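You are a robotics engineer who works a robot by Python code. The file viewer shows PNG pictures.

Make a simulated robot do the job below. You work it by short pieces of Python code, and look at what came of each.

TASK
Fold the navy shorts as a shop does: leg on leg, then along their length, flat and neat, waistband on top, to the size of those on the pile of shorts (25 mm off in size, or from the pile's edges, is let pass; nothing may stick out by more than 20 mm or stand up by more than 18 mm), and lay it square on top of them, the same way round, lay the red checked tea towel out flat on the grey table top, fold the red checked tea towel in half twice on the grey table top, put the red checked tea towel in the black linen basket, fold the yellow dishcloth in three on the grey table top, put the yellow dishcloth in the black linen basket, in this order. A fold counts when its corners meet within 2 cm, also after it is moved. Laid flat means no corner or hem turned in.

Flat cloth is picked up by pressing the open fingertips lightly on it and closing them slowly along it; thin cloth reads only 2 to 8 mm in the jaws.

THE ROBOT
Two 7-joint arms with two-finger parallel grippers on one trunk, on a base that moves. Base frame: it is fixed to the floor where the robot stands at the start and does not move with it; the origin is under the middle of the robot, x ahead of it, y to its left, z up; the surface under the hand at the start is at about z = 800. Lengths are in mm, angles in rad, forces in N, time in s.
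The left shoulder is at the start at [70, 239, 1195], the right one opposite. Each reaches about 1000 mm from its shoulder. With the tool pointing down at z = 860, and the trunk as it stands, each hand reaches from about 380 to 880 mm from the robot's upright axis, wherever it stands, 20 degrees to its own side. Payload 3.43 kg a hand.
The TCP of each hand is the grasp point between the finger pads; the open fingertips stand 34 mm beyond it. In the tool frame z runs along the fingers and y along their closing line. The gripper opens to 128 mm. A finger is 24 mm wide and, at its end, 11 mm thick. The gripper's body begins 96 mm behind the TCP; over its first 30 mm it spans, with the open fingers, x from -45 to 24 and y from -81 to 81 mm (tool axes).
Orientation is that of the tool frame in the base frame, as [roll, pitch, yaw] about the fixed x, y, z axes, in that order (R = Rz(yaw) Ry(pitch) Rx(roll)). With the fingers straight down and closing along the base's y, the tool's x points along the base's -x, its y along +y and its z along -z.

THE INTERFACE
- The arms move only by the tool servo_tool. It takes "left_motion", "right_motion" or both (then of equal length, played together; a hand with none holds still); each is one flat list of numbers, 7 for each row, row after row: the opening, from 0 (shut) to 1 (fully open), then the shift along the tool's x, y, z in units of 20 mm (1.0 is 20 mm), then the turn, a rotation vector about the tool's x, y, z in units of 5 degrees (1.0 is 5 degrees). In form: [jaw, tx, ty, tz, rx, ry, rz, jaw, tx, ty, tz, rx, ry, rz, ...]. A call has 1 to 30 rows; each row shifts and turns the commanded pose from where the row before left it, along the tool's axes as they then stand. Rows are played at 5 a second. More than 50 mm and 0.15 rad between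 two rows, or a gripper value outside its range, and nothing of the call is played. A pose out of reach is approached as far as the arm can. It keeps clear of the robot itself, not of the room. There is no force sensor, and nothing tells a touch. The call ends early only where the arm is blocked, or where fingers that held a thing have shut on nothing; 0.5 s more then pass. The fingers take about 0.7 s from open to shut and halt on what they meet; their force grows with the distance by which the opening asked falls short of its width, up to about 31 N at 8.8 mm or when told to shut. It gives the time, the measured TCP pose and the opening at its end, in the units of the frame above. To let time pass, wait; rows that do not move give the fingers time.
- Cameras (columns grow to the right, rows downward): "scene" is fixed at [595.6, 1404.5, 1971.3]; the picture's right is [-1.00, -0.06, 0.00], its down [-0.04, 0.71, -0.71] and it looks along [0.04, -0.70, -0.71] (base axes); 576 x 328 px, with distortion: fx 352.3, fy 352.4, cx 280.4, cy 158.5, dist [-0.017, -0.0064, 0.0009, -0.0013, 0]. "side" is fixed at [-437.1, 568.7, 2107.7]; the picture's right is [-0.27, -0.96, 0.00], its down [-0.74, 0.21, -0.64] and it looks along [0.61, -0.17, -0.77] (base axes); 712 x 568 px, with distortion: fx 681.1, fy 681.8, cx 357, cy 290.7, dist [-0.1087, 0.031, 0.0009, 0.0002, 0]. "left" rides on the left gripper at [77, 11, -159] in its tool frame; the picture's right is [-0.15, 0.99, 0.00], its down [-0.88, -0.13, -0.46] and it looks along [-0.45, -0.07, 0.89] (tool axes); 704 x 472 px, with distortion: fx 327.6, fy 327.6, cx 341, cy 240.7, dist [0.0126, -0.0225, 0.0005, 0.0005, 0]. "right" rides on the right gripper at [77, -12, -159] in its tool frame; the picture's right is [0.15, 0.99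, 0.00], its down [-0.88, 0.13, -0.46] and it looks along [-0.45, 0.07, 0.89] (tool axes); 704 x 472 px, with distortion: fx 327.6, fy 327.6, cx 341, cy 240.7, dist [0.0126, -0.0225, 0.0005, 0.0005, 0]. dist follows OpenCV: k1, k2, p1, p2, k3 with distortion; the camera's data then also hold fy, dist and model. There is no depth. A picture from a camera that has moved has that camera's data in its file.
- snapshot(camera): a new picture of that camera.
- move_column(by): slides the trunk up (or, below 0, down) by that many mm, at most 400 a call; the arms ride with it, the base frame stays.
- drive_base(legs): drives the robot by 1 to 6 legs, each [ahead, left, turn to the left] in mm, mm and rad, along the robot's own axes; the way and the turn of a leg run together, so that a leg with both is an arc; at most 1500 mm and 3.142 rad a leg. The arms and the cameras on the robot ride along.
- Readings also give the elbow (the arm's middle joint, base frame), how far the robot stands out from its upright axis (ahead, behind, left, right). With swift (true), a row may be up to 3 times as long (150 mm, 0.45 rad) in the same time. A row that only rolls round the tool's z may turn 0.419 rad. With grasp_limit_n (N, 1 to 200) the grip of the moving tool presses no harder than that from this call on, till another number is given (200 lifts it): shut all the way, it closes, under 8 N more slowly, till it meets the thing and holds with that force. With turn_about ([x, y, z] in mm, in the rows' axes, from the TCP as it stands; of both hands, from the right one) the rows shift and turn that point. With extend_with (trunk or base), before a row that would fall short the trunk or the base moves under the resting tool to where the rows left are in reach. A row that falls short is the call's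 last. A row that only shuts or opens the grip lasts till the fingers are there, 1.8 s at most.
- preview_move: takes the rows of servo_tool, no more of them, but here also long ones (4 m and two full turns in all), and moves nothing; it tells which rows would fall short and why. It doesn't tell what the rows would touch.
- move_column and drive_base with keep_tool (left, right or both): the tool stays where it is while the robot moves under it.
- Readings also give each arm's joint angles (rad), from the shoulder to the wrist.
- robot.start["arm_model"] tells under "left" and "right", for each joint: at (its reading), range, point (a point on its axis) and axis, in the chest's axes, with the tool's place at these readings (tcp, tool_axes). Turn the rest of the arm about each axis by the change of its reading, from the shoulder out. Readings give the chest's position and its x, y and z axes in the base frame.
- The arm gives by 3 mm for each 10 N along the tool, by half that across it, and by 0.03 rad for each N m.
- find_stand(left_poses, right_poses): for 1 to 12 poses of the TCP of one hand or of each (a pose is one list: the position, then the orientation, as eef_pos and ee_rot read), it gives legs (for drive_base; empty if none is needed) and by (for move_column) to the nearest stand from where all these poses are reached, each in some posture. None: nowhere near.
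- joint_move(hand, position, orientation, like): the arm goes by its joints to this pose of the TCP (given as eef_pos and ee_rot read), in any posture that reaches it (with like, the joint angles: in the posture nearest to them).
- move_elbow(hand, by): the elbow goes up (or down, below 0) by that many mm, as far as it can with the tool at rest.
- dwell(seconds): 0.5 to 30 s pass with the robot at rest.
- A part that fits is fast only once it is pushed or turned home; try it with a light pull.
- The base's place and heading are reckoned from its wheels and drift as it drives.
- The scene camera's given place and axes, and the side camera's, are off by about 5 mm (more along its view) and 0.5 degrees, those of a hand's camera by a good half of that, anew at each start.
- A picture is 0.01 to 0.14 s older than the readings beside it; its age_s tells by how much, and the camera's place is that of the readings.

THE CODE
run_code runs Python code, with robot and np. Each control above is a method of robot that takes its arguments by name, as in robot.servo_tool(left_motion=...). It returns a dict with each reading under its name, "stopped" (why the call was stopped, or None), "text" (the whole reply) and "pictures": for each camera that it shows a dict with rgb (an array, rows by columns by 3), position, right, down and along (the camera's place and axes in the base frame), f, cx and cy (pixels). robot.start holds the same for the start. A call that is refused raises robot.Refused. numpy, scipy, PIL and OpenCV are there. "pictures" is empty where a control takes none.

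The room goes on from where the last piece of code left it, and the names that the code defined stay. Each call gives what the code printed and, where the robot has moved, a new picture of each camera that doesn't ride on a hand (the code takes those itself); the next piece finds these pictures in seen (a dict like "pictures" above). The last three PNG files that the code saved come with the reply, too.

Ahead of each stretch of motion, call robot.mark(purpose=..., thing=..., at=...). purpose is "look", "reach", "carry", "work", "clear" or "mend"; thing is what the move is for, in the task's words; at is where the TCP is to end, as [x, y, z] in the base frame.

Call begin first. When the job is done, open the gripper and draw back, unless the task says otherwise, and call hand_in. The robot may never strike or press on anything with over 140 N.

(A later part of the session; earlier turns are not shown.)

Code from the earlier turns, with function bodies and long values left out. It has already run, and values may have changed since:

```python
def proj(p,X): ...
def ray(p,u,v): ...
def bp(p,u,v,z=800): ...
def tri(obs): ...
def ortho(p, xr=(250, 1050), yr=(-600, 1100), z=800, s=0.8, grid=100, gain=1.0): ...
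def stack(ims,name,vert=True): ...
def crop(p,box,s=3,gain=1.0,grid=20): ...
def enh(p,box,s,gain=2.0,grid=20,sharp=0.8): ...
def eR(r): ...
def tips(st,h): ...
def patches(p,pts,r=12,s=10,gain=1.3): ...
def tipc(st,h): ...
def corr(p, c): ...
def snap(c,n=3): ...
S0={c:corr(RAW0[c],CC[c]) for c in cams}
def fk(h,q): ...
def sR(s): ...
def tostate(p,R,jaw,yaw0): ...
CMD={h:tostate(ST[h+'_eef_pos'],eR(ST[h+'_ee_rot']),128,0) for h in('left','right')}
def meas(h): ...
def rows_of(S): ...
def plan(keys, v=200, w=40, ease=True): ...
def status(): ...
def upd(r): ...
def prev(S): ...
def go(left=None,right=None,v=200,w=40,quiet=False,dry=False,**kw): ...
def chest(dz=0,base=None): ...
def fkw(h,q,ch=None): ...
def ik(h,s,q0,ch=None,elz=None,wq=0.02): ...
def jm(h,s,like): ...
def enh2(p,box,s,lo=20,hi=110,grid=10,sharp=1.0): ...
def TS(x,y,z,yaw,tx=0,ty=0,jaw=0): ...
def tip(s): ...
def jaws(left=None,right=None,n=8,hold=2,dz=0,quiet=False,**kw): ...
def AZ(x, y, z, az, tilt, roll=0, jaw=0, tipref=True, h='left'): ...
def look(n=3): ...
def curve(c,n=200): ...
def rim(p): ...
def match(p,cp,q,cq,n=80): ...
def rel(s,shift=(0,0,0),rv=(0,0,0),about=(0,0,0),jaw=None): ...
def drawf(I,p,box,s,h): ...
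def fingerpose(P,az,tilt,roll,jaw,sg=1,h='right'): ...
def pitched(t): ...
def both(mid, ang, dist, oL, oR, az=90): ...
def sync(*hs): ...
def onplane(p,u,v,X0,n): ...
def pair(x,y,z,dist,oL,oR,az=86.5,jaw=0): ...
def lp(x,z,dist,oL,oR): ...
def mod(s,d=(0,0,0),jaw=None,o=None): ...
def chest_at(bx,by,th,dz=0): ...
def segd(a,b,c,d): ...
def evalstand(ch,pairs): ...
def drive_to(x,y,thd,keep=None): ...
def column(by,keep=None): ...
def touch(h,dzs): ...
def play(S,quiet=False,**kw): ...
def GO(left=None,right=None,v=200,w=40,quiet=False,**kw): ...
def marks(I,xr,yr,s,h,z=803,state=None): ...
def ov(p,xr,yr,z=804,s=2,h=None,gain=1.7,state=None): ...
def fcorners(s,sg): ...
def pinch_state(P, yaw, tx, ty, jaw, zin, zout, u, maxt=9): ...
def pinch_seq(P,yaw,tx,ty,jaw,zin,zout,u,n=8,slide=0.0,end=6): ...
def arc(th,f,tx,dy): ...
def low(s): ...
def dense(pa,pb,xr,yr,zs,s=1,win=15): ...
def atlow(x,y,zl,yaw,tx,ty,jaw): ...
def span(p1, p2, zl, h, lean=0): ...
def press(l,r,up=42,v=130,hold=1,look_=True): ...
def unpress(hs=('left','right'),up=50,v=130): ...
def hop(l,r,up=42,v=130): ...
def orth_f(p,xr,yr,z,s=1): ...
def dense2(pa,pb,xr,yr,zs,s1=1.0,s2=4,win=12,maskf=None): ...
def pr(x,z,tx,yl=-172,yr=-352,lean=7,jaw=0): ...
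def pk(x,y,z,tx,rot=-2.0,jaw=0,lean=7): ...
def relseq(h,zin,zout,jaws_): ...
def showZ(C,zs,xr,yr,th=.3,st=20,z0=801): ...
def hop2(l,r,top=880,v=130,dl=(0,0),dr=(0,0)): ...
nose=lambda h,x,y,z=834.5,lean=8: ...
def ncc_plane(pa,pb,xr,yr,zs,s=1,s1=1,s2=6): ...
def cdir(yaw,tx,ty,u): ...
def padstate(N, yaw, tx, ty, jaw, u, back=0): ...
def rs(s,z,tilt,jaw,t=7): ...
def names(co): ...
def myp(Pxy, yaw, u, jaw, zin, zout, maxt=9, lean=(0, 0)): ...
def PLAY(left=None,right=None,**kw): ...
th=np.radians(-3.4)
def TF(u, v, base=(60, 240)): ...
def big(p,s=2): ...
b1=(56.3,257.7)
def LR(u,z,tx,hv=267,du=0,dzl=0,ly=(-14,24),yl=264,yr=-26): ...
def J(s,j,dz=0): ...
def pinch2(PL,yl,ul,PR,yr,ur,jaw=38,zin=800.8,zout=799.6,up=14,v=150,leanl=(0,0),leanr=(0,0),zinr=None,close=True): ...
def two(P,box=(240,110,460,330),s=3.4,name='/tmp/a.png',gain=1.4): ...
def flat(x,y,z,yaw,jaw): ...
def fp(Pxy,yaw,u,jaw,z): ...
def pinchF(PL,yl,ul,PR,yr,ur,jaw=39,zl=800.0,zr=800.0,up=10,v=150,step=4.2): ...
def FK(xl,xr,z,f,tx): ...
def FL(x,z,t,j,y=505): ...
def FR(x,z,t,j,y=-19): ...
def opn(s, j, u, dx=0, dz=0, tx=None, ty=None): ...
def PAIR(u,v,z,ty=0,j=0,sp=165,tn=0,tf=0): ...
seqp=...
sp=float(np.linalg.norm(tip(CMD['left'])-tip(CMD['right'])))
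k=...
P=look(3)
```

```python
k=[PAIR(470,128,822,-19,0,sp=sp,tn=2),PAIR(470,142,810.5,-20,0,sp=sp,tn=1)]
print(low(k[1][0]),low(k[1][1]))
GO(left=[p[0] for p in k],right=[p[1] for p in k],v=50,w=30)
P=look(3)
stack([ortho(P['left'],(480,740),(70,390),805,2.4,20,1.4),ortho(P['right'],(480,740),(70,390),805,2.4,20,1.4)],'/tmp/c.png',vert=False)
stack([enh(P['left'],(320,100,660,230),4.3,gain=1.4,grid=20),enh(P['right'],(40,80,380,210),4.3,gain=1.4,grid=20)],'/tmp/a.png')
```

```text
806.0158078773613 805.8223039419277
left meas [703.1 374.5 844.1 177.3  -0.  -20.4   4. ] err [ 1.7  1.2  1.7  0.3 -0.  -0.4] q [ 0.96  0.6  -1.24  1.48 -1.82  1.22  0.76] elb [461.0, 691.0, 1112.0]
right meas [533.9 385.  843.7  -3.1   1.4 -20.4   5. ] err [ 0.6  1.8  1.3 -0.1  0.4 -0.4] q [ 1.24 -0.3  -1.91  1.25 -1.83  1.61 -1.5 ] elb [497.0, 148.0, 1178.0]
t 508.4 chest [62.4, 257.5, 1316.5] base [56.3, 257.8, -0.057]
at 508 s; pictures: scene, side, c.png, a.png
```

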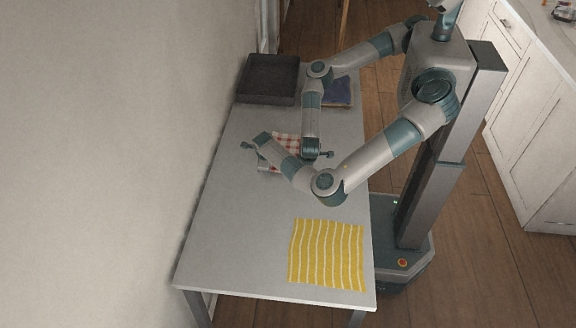

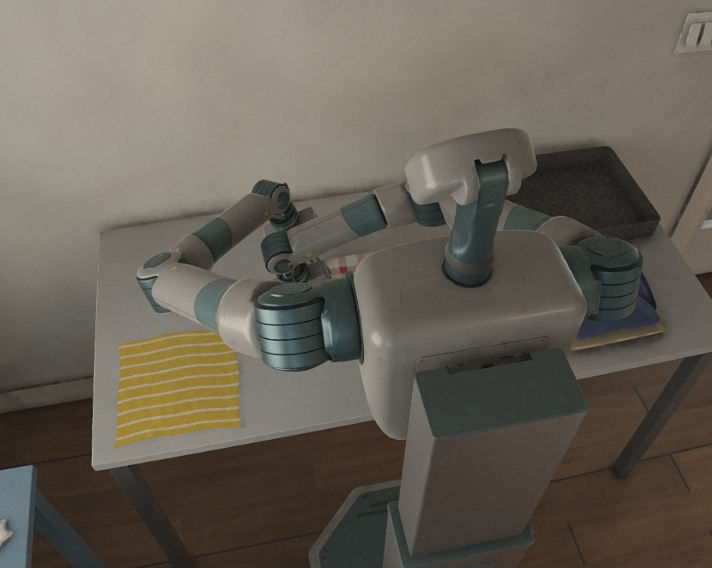

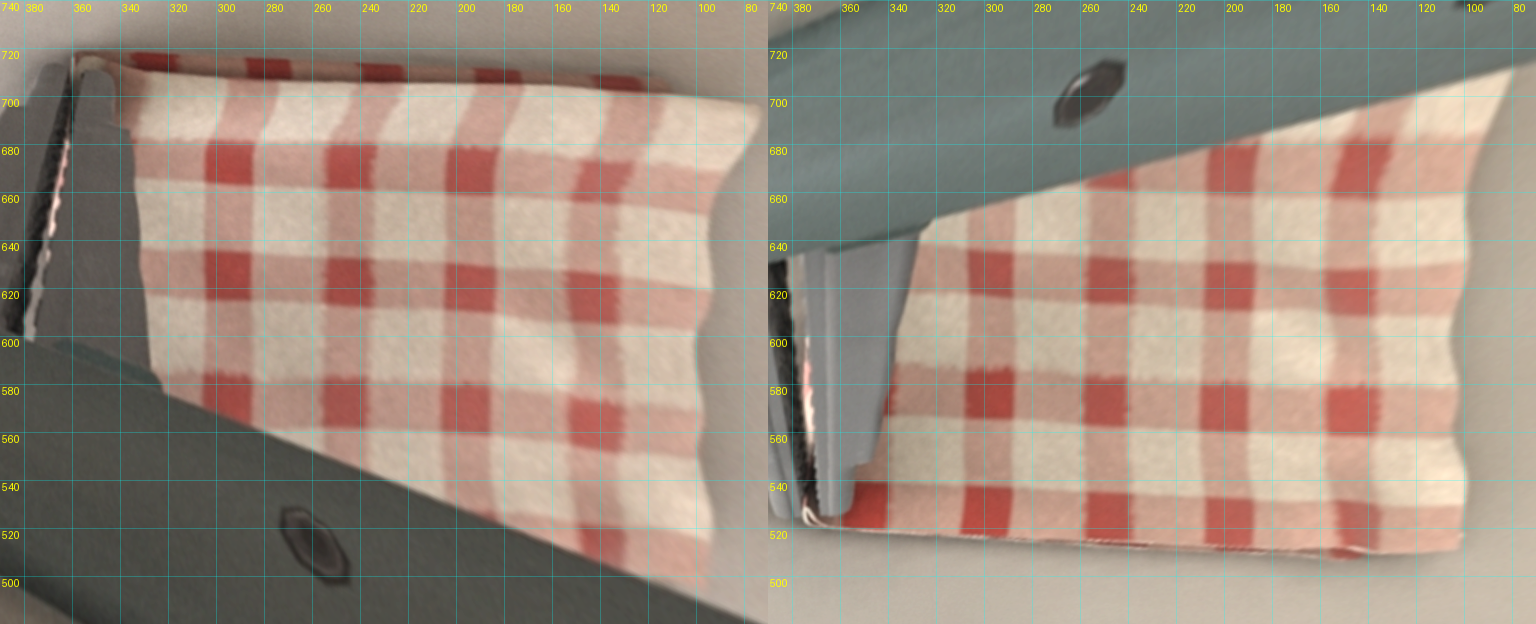

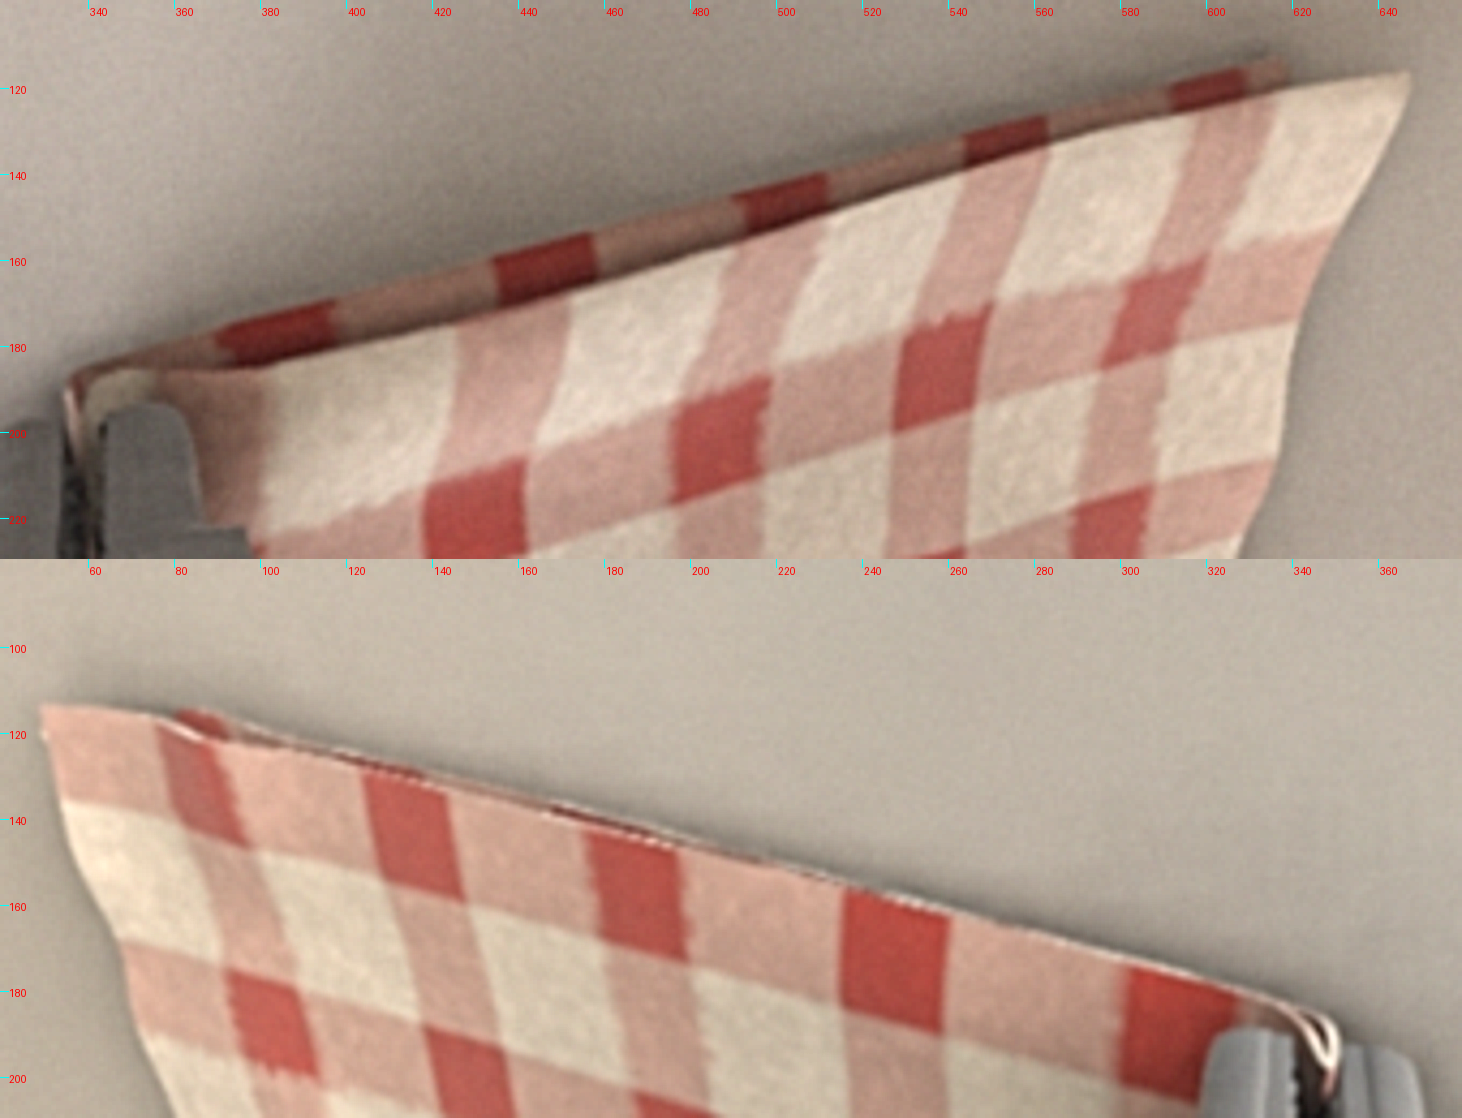

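```python
robot.mark(purpose="clear",thing="red checked tea towel",at=[690,170,930])
le=CMD['left'].copy(); re=CMD['right'].copy(); le[6]=4; re[6]=5
uy=(0.05,1)
def opn2(s,j,ty,dy=0,dz=0):
    t=opn(s,j,uy,0,dz,None,ty); t[1]+=dy; return t
fs=((9,-19,0,0.5),(16,-15,0,1),(24,-10,0,1.5),(30,-6,1,2),(30,-6,1,2))
ql=[opn2(le,*f) for f in fs]; qr=[opn2(re,*f) for f in fs]
PLAY(left=ql,right=qr,quiet=True)
P=look(2); two(P,(240,110,460,330),3.2,'/tmp/a.png')
k=[PAIR(470,150,850,-4,30,sp=sp),PAIR(465,-40,890,0,44,sp=sp)]
GO(left=[p[0] for p in k],right=[p[1] for p in k],v=170,w=40)
P=look(4); TQ=P
stack([ortho(P['left'],(480,740),(70,410),805,2.2,20,1.4),ortho(P['right'],(480,740),(70,410),805,2.2,20,1.4)],'/tmp/c.png',vert=False)
stack([big(P['left'],1),big(P['right'],1)],'/tmp/b.png',vert=False)
```

```text
left meas [686.8 181.6 923.9 176.9   0.2   0.2  45. ] err [ 1.2  1.4 -0.1 -0.1  0.2  0.2] q [ 1.19  0.12 -1.39  1.35 -1.98  1.61  1.18] elb [542.0, 490.0, 1163.0]
right meas [518.5 191.5 924.   -3.1  -0.   -0.   45.4] err [ 0.4  1.3  0.  -0.1 -0.  -0. ] q [ 1.36  0.38 -1.78  2.04 -1.88  1.41 -1.45] elb [505.0, -140.0, 1226.0]
t 513.1 chest [63.4, 255.0, 1316.4] base [56.3, 257.8, -0.057]
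at 513 s; pictures: scene, side, a.png, c.png, b.png
```

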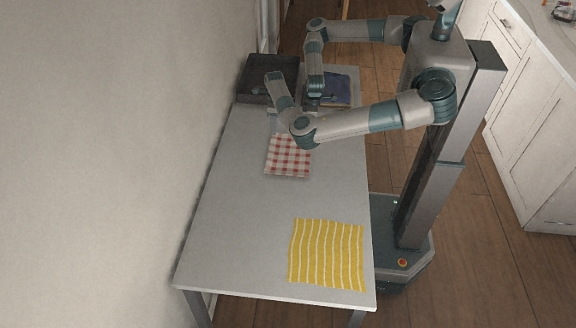

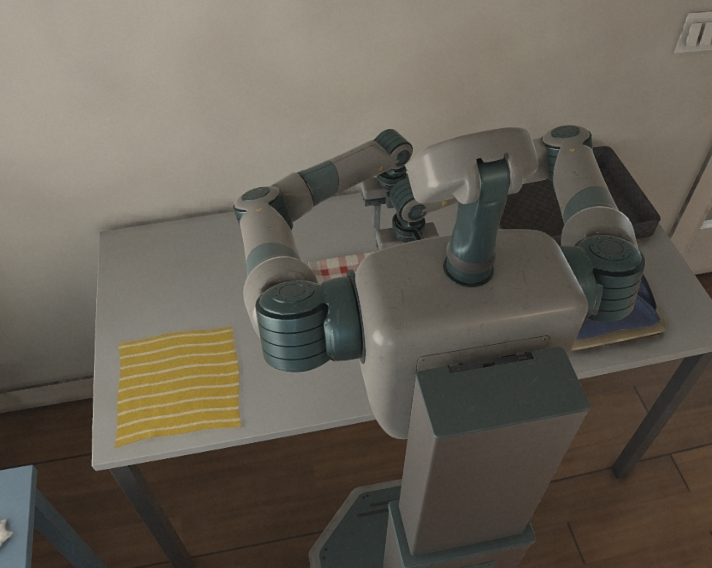

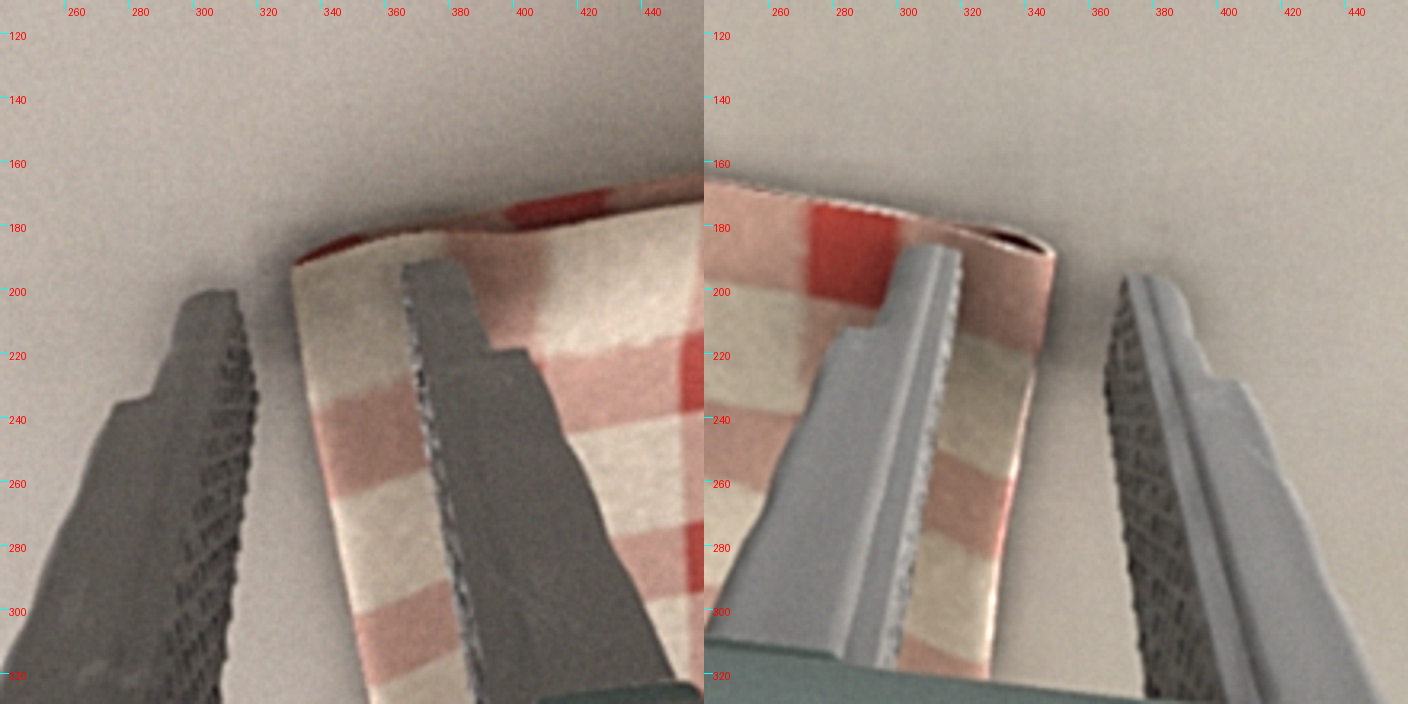

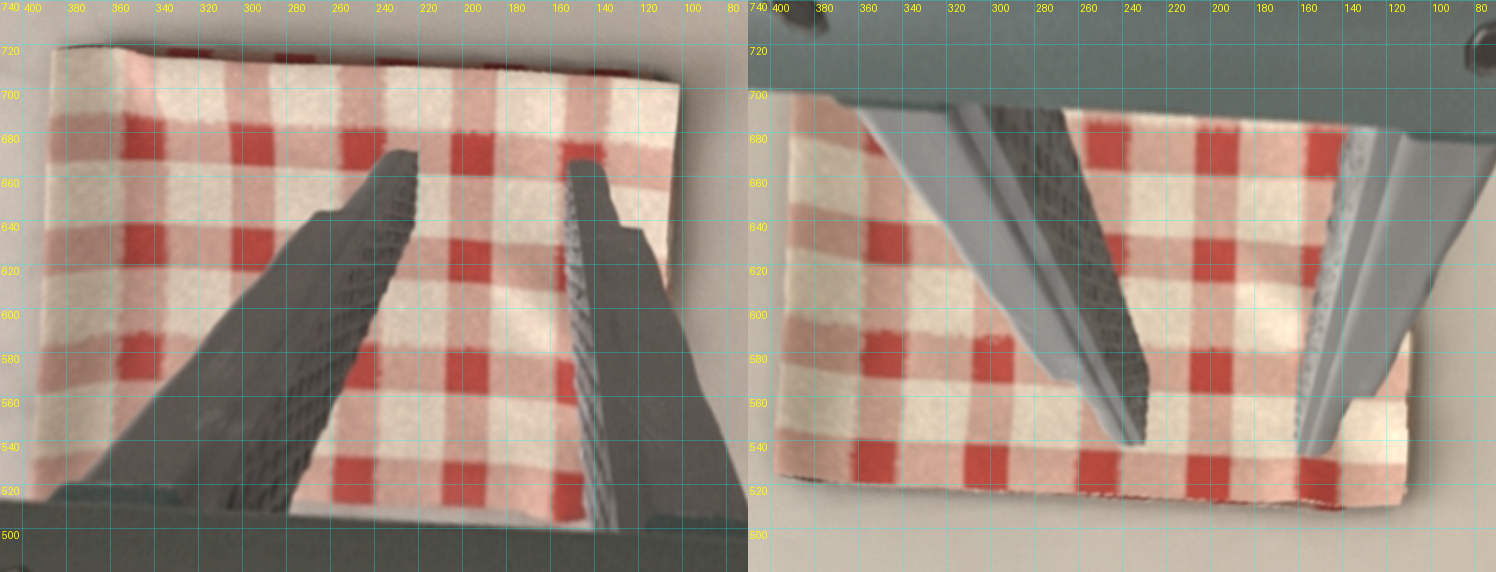

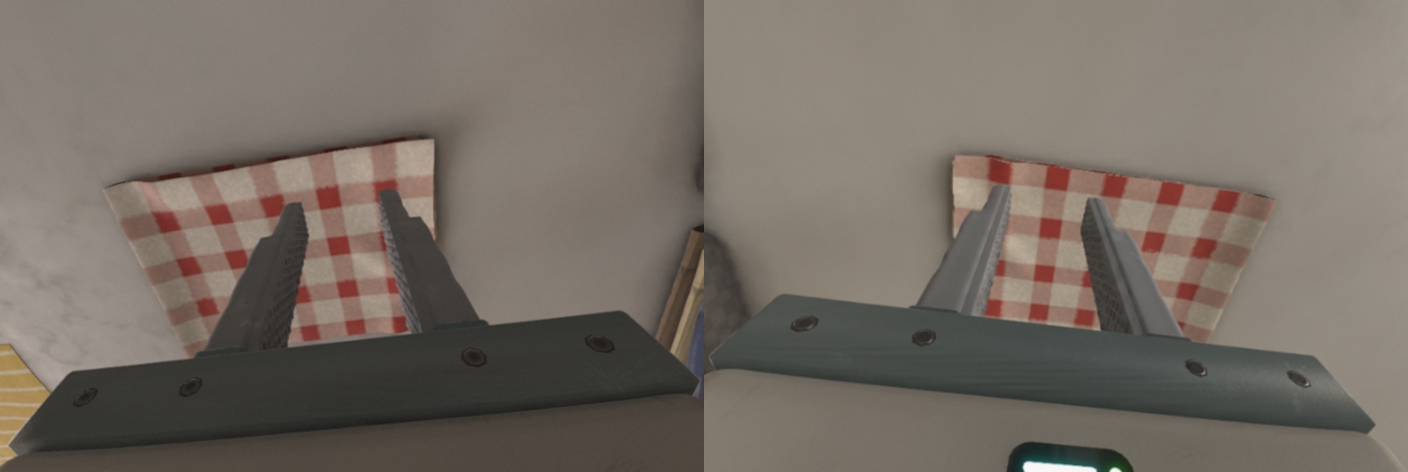

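```python
P=look(10)
stack([enh(P['right'],(235,140,335,215),9,gain=1.4,grid=10),enh(P['left'],(370,120,450,195),9,gain=1.4,grid=10)],'/tmp/a.png',vert=False)
print(P['right']['position'],P['left']['position'])
```

```text
[ 441.73  184.25 1082.21] [ 763.56  164.6  1078.14]
at 513 s; pictures: a.png
```

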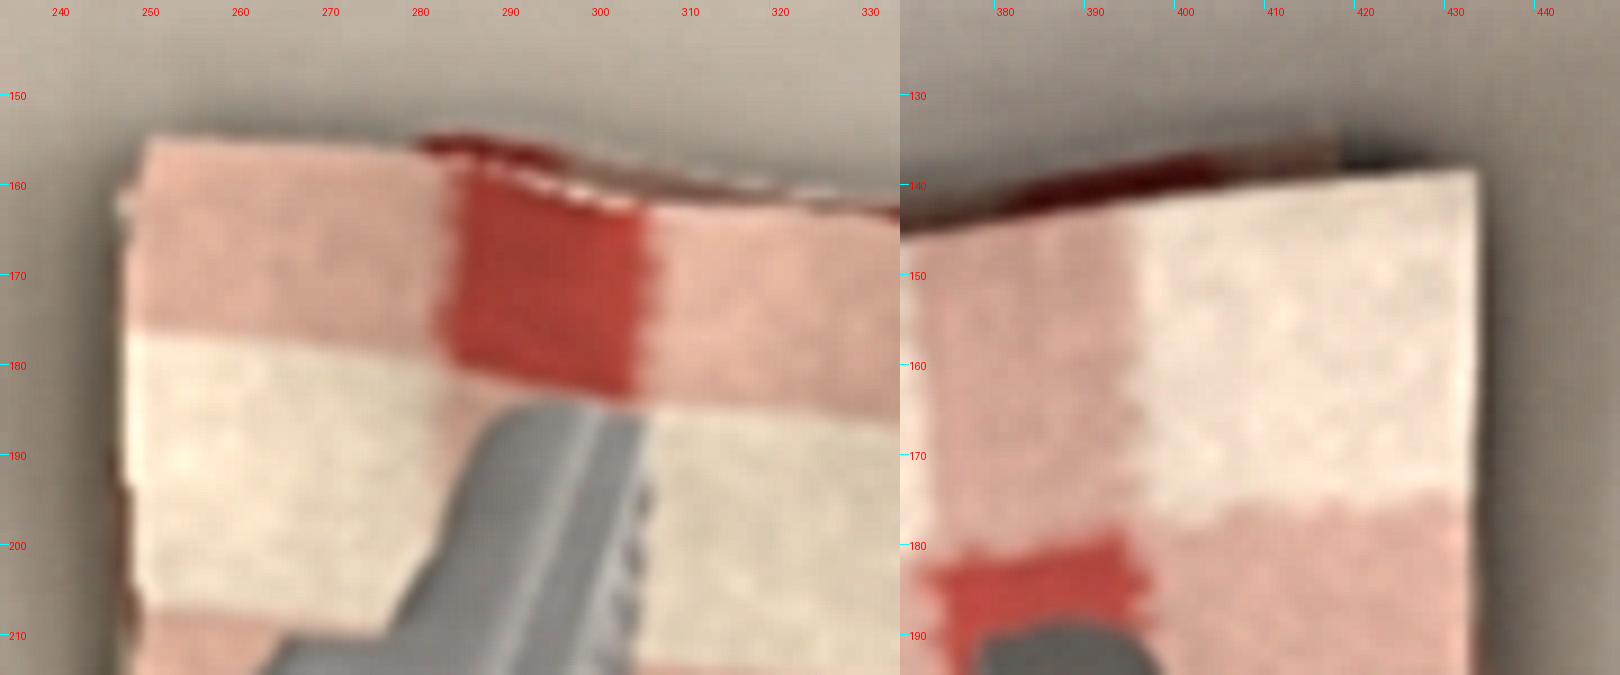

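```python
sl=atlow(558.5,362,803,267,0,0,58); sr=atlow(546.5,129.5,803,-93,0,0,58)
robot.mark(purpose="reach",thing="red checked tea towel",at=[float(v) for v in sl[:3]])
GO(left=[TS(655,290,890,215,0,0,52),J(sl,58,40)],right=[TS(515,135,885,-45,0,0,52),J(sr,58,40)],v=170,w=55)
P=look(4)
stack([ortho(P['left'],(480,640),(290,430),806,4.6,20,1.4),ortho(P['right'],(480,640),(70,210),806,4.6,20,1.4)],'/tmp/c.png',vert=False)
two(P,(200,100,480,330),2.7)
```

```text
left meas [559.6 362.7 876.4 266.9   0.1  -0.2  56.9] err [ 1.1  0.7 -0.6 -0.1  0.1 -0.2] q [ 0.82  0.56 -1.17  1.99 -2.16  1.76  2.81] elb [437.0, 677.0, 1068.0]
right meas [547.3 131.2 877.4 -92.9  -0.1   0.1  57.2] err [ 0.8  1.7  0.4  0.1 -0.1  0.1] q [ 1.16  0.52 -1.61  1.95 -2.    1.48 -0.12] elb [457.0, -193.0, 1160.0]
t 517.0 chest [62.5, 255.8, 1316.4] base [56.3, 257.8, -0.057]
at 517 s; pictures: scene, side, c.png, a.png
```

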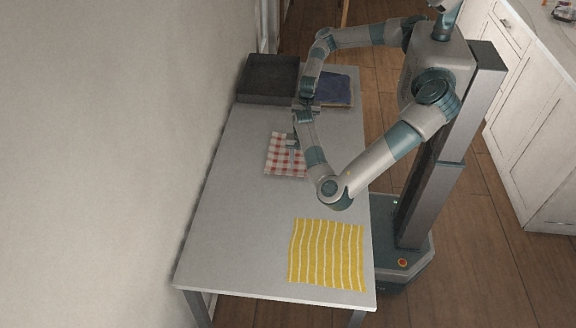

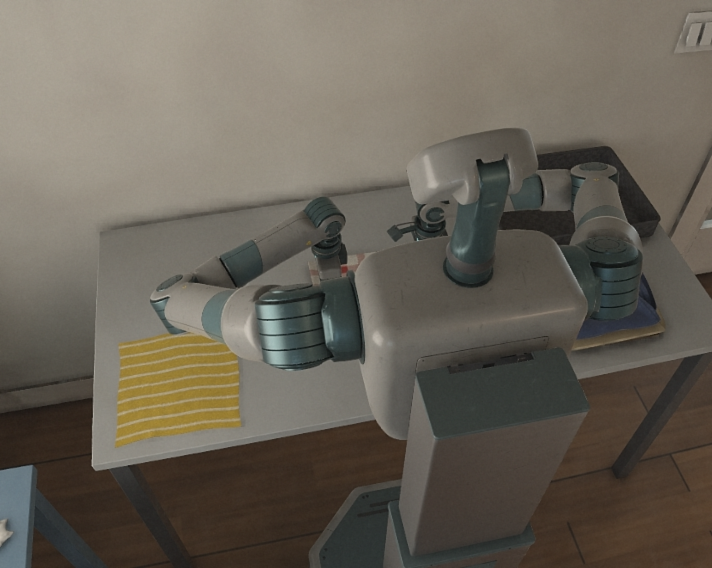

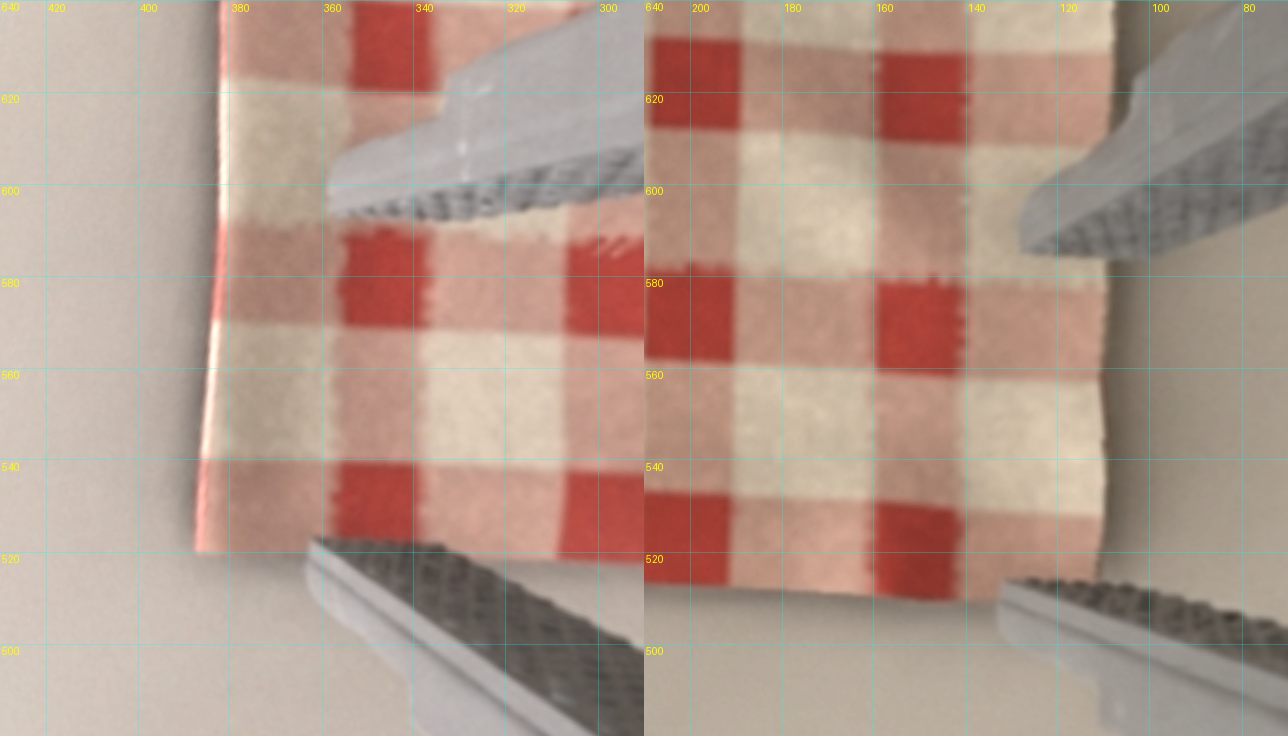

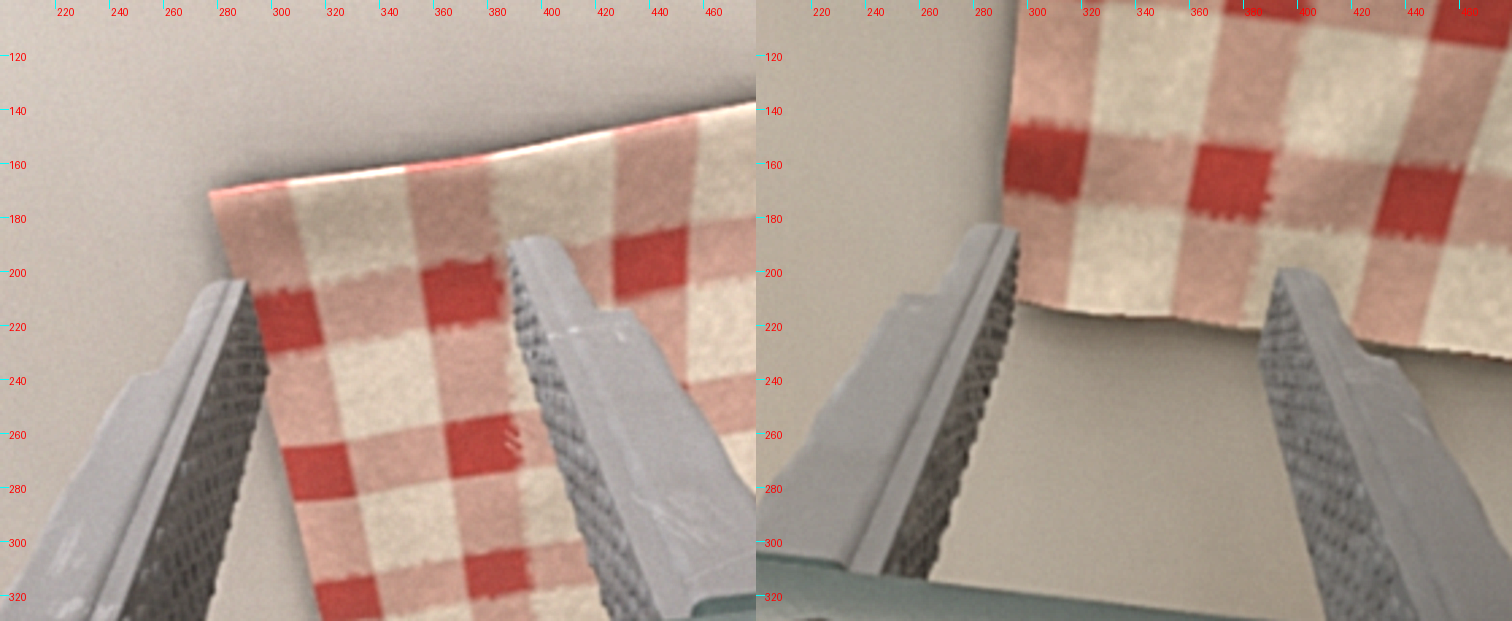

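```python
sl=atlow(560,338,802.6,267,0,0,58); sr=atlow(551,132.5,802.6,-93,0,0,58)
GO(left=[J(sl,58,14)],right=[J(sr,58,14)],v=80,w=40,quiet=True)
GO(left=[sl],right=[sr],v=30,w=40)
js=np.linspace(58,10,11)[1:]
PLAY(left=[J(sl,j) for j in js]+[J(sl,4,1.5),J(sl,0,3)],right=[J(sr,j) for j in js]+[J(sr,4,1.5),J(sr,0,3)])
P=look(3); two(P,(220,90,480,330),2.9)
```

```text
left meas [560.9 338.8 838.9 266.8  -0.   -0.2  56.9] err [ 0.9  0.8  2.3 -0.2 -0.  -0.2] q [ 0.79  0.5  -1.2   1.9  -2.23  1.71  2.79] elb [435.0, 654.0, 1050.0]
right meas [552.1 134.  839.1 -92.9   0.    0.1  57.2] err [1.1 1.5 2.5 0.1 0.  0.1] q [ 1.11  0.5  -1.64  1.87 -2.05  1.42 -0.16] elb [452.0, -184.0, 1140.0]
t 519.5 chest [61.5, 255.8, 1316.7] base [56.3, 257.8, -0.057]
left meas [560.9 338.3 839.9 267.    0.   -0.   11.9] err [ 0.9  0.3  0.3 -0.   0.  -0. ] q [ 0.8   0.5  -1.22  1.9  -2.23  1.7   2.8 ] elb [438.0, 654.0, 1052.0]
right meas [551.3 134.5 840.6 -92.8  -0.1   0.1  12.6] err [ 0.3  2.   1.   0.2 -0.1  0.1] q [ 1.12  0.5  -1.65  1.88 -2.05  1.42 -0.15] elb [454.0, -184.0, 1143.0]
t 523.7 chest [62.4, 255.7, 1316.5] base [56.4, 257.8, -0.057]
at 524 s; pictures: scene, side, a.png
```

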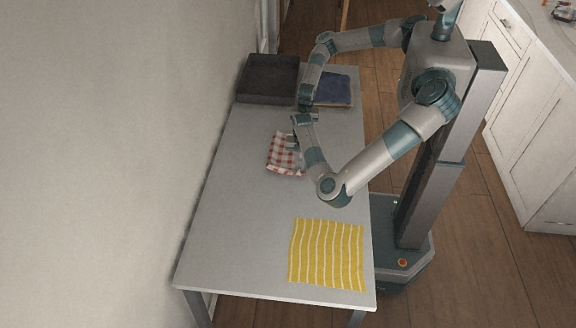

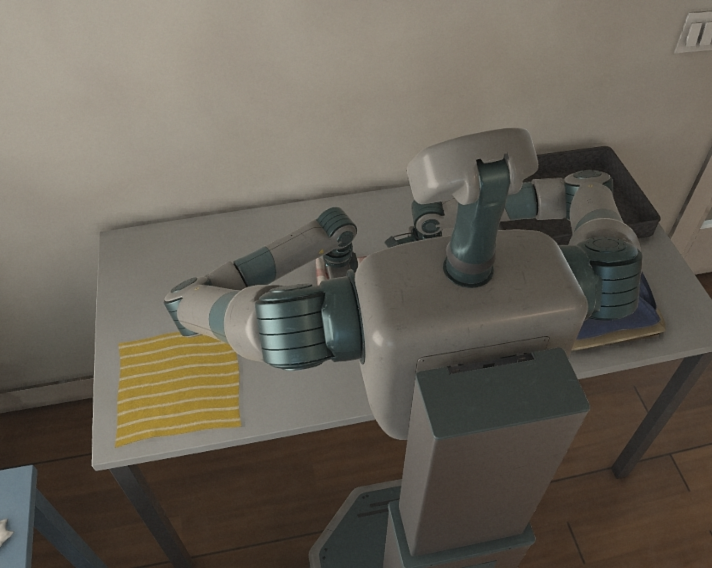

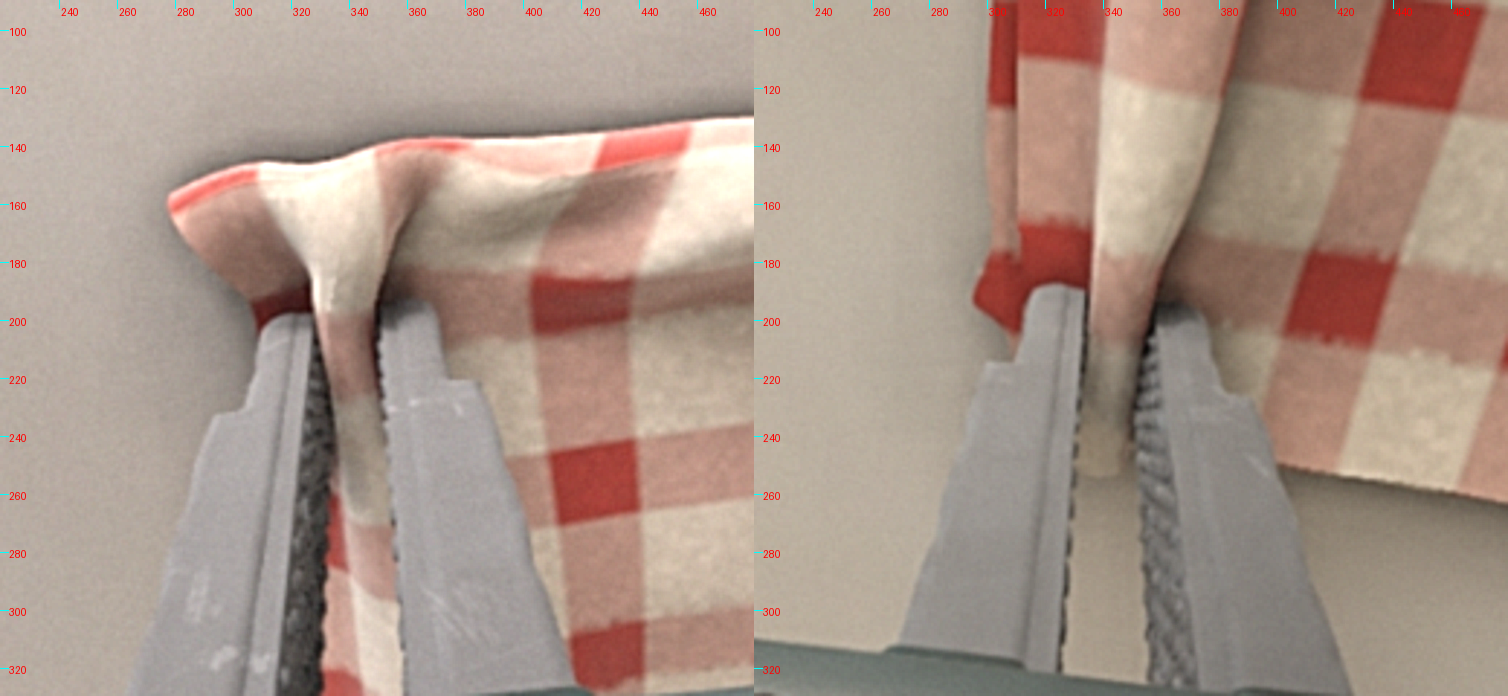

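```python
sd0=P['side']
print('leg foot',bp(sd0,620,476,0),'leg top',bp(sd0,695,357,760))
spv=tip(CMD['left'])-tip(CMD['right']); print(spv)
ortho(S0['side'] if 'side' in S0 else S0['pictures']['side'],(520,1000),(-640,-40),883,2,50,2.0).save('/tmp/b.png')
ortho(TQ['side'],(520,1000),(-640,-40),883,2,50,2.0).save('/tmp/a.png')
```

```text
leg foot [ 236.24 -543.53    0.  ] leg top [ 219.08 -477.81  760.  ]
[  9.  205.5   0. ]
at 524 s; pictures: b.png, a.png
```

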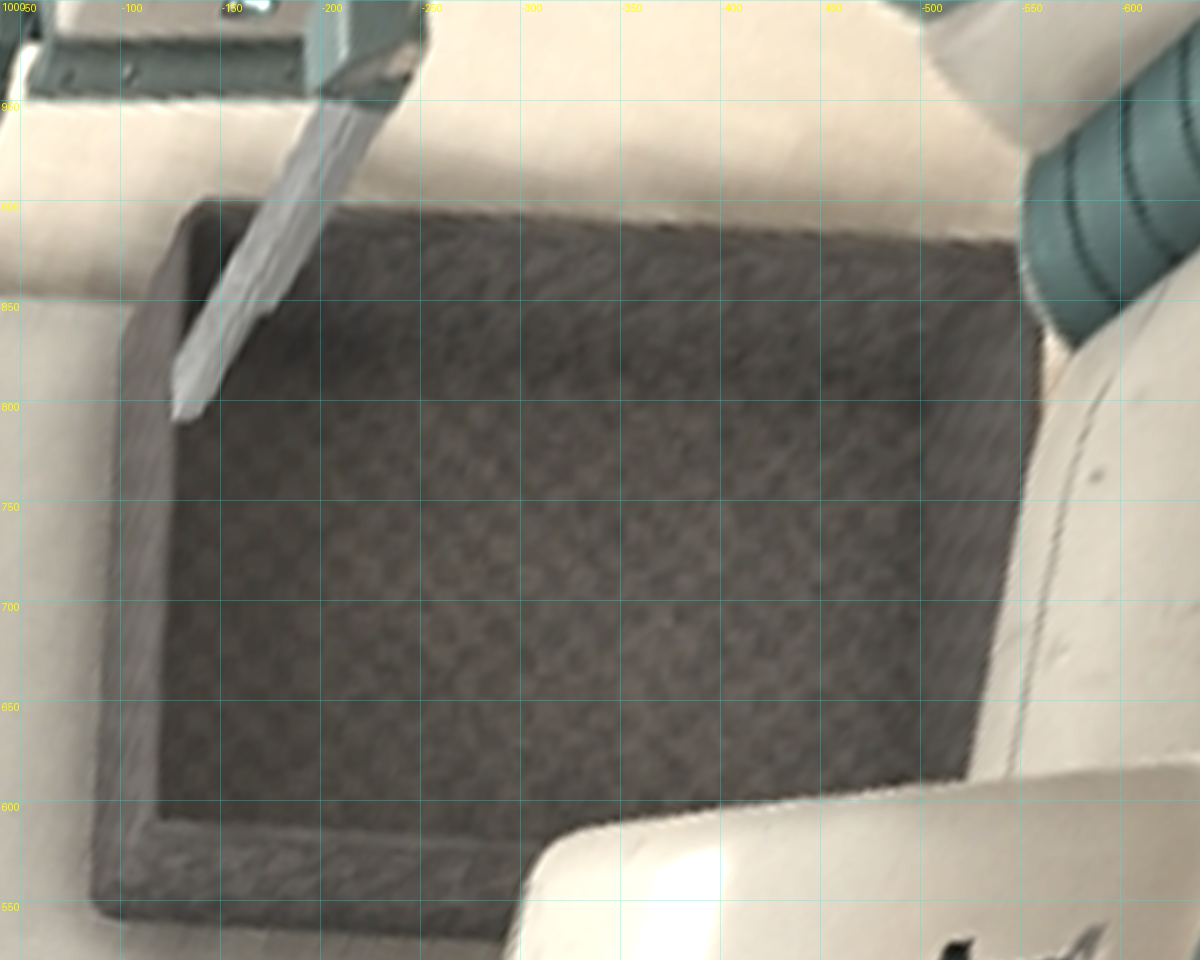

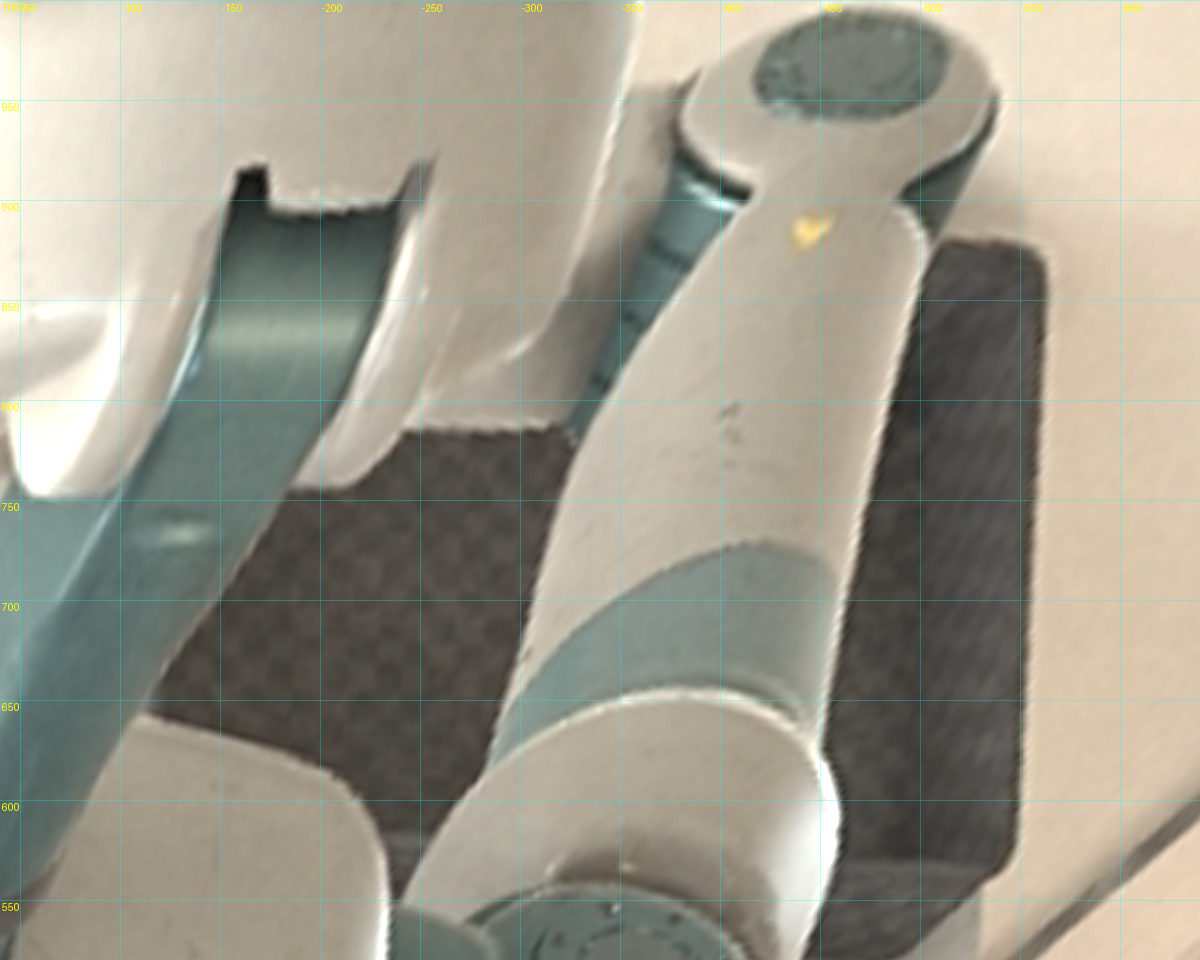

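```python
def SB(u,v,z,tx,base,hv=103,ly=0):
    return TS(*TF(u,v+hv,base),z,267,tx,-ly,0),TS(*TF(u+3.2,v-hv,base),z,-93,tx,ly,0)
mid=(tip(CMD['left'])+tip(CMD['right']))/2; d=mid[:2]-np.array(b1); u0=d@np.array([np.cos(th),np.sin(th)]); v0=d@np.array([-np.sin(th),np.cos(th)]); print(u0,v0)
k=[SB(u0+8,v0,850,2,b1),SB(580,-50,980,8,b1),SB(680,-130,1065,14,b1)]
robot.mark(purpose="carry",thing="red checked tea towel",at=[680,-300,845])
GO(left=[p[0] for p in k],right=[p[1] for p in k],v=150,w=40)
P=look(3)
stack([big(P['left'],1),big(P['right'],1)],'/tmp/a.png',vert=False)
enh(P['scene'],(230,60,350,180),8,gain=1.4,grid=20).save('/tmp/b.png')
```

```text
499.652750186324 7.195257552231522
left meas [ 725.9  191.4 1097.9  266.9   14.    -0.3   11.9] err [ 0.6  1.  -0.1 -0.1  0.  -0.3] q [ 1.32  0.14 -1.16  1.53 -2.1   1.85  2.78] elb [560.0, 498.0, 1223.0]
right meas [ 716.6  -14.6 1098.6  -93.    14.1   -0.2   12.6] err [ 0.3  0.8  0.6  0.   0.1 -0.2] q [ 1.5   0.74 -1.43  1.77 -1.81  1.53 -0.56] elb [437.0, -270.0, 1298.0]
t 527.6 chest [63.5, 254.2, 1316.7] base [56.3, 257.8, -0.057]
at 528 s; pictures: scene, side, a.png, b.png
```

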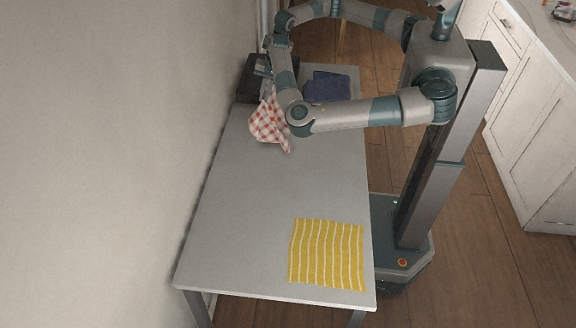

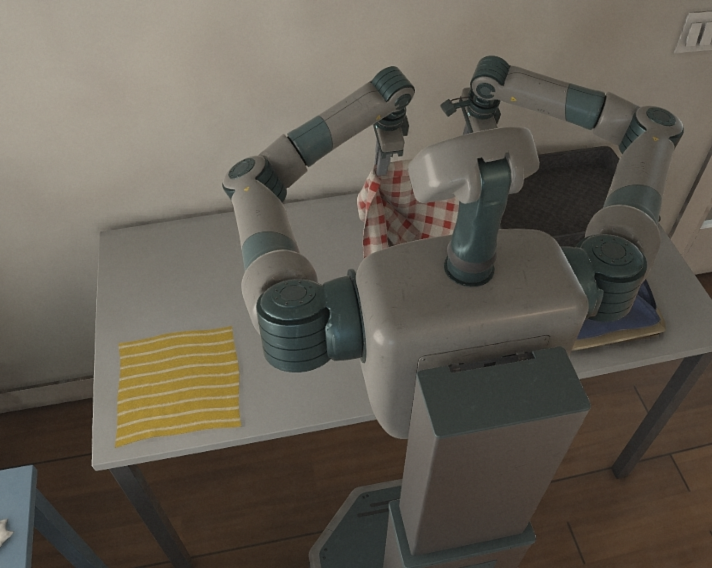

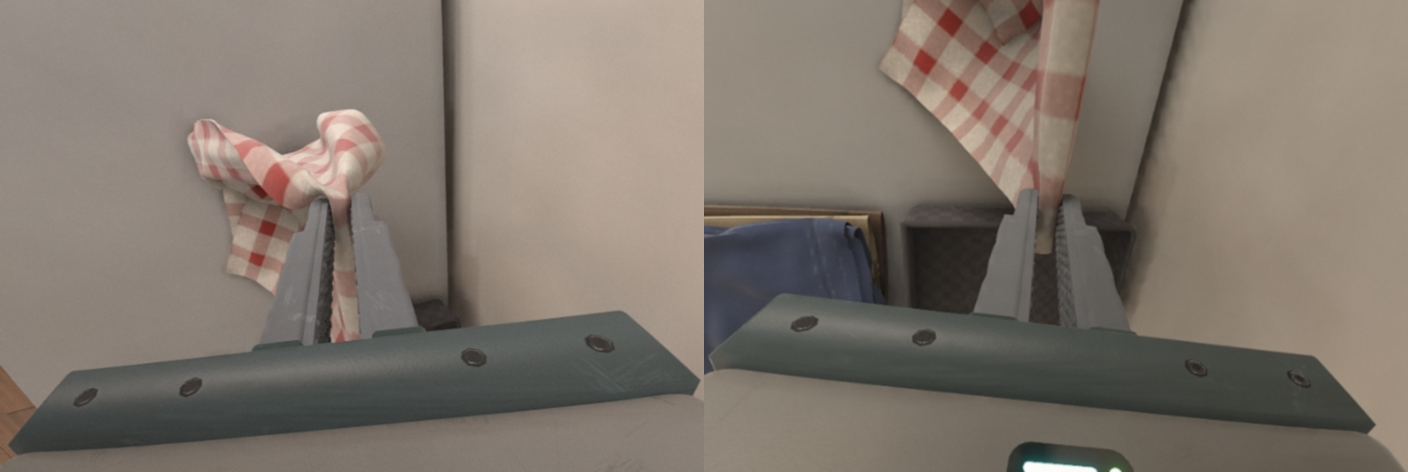

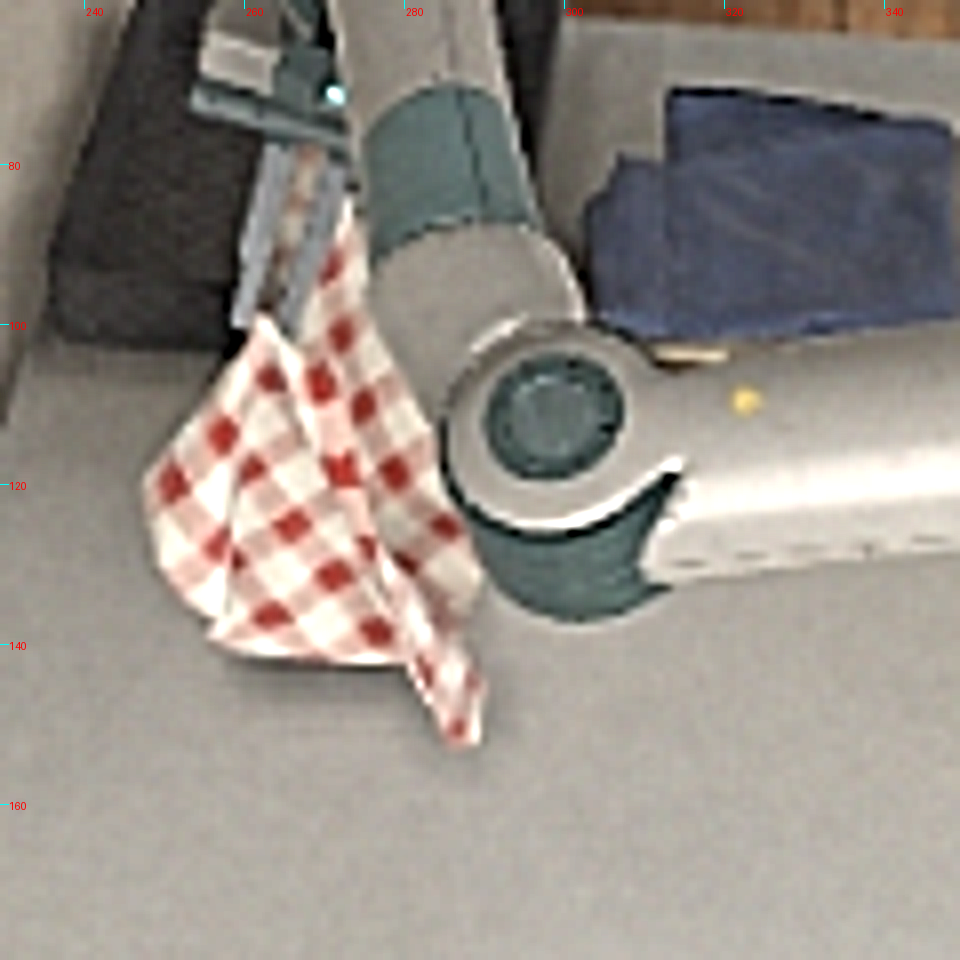

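```python
P=look(6); TX=P
enh(P['left'],(160,80,420,330),5,gain=1.3,grid=20).save('/tmp/a.png')
enh(P['right'],(160,0,420,270),5,gain=1.3,grid=20).save('/tmp/b.png')
enh(P['side'],(345,140,475,270),9,gain=1.5,grid=20).save('/tmp/c.png')
```

```text
at 528 s; pictures: a.png, b.png, c.png
```

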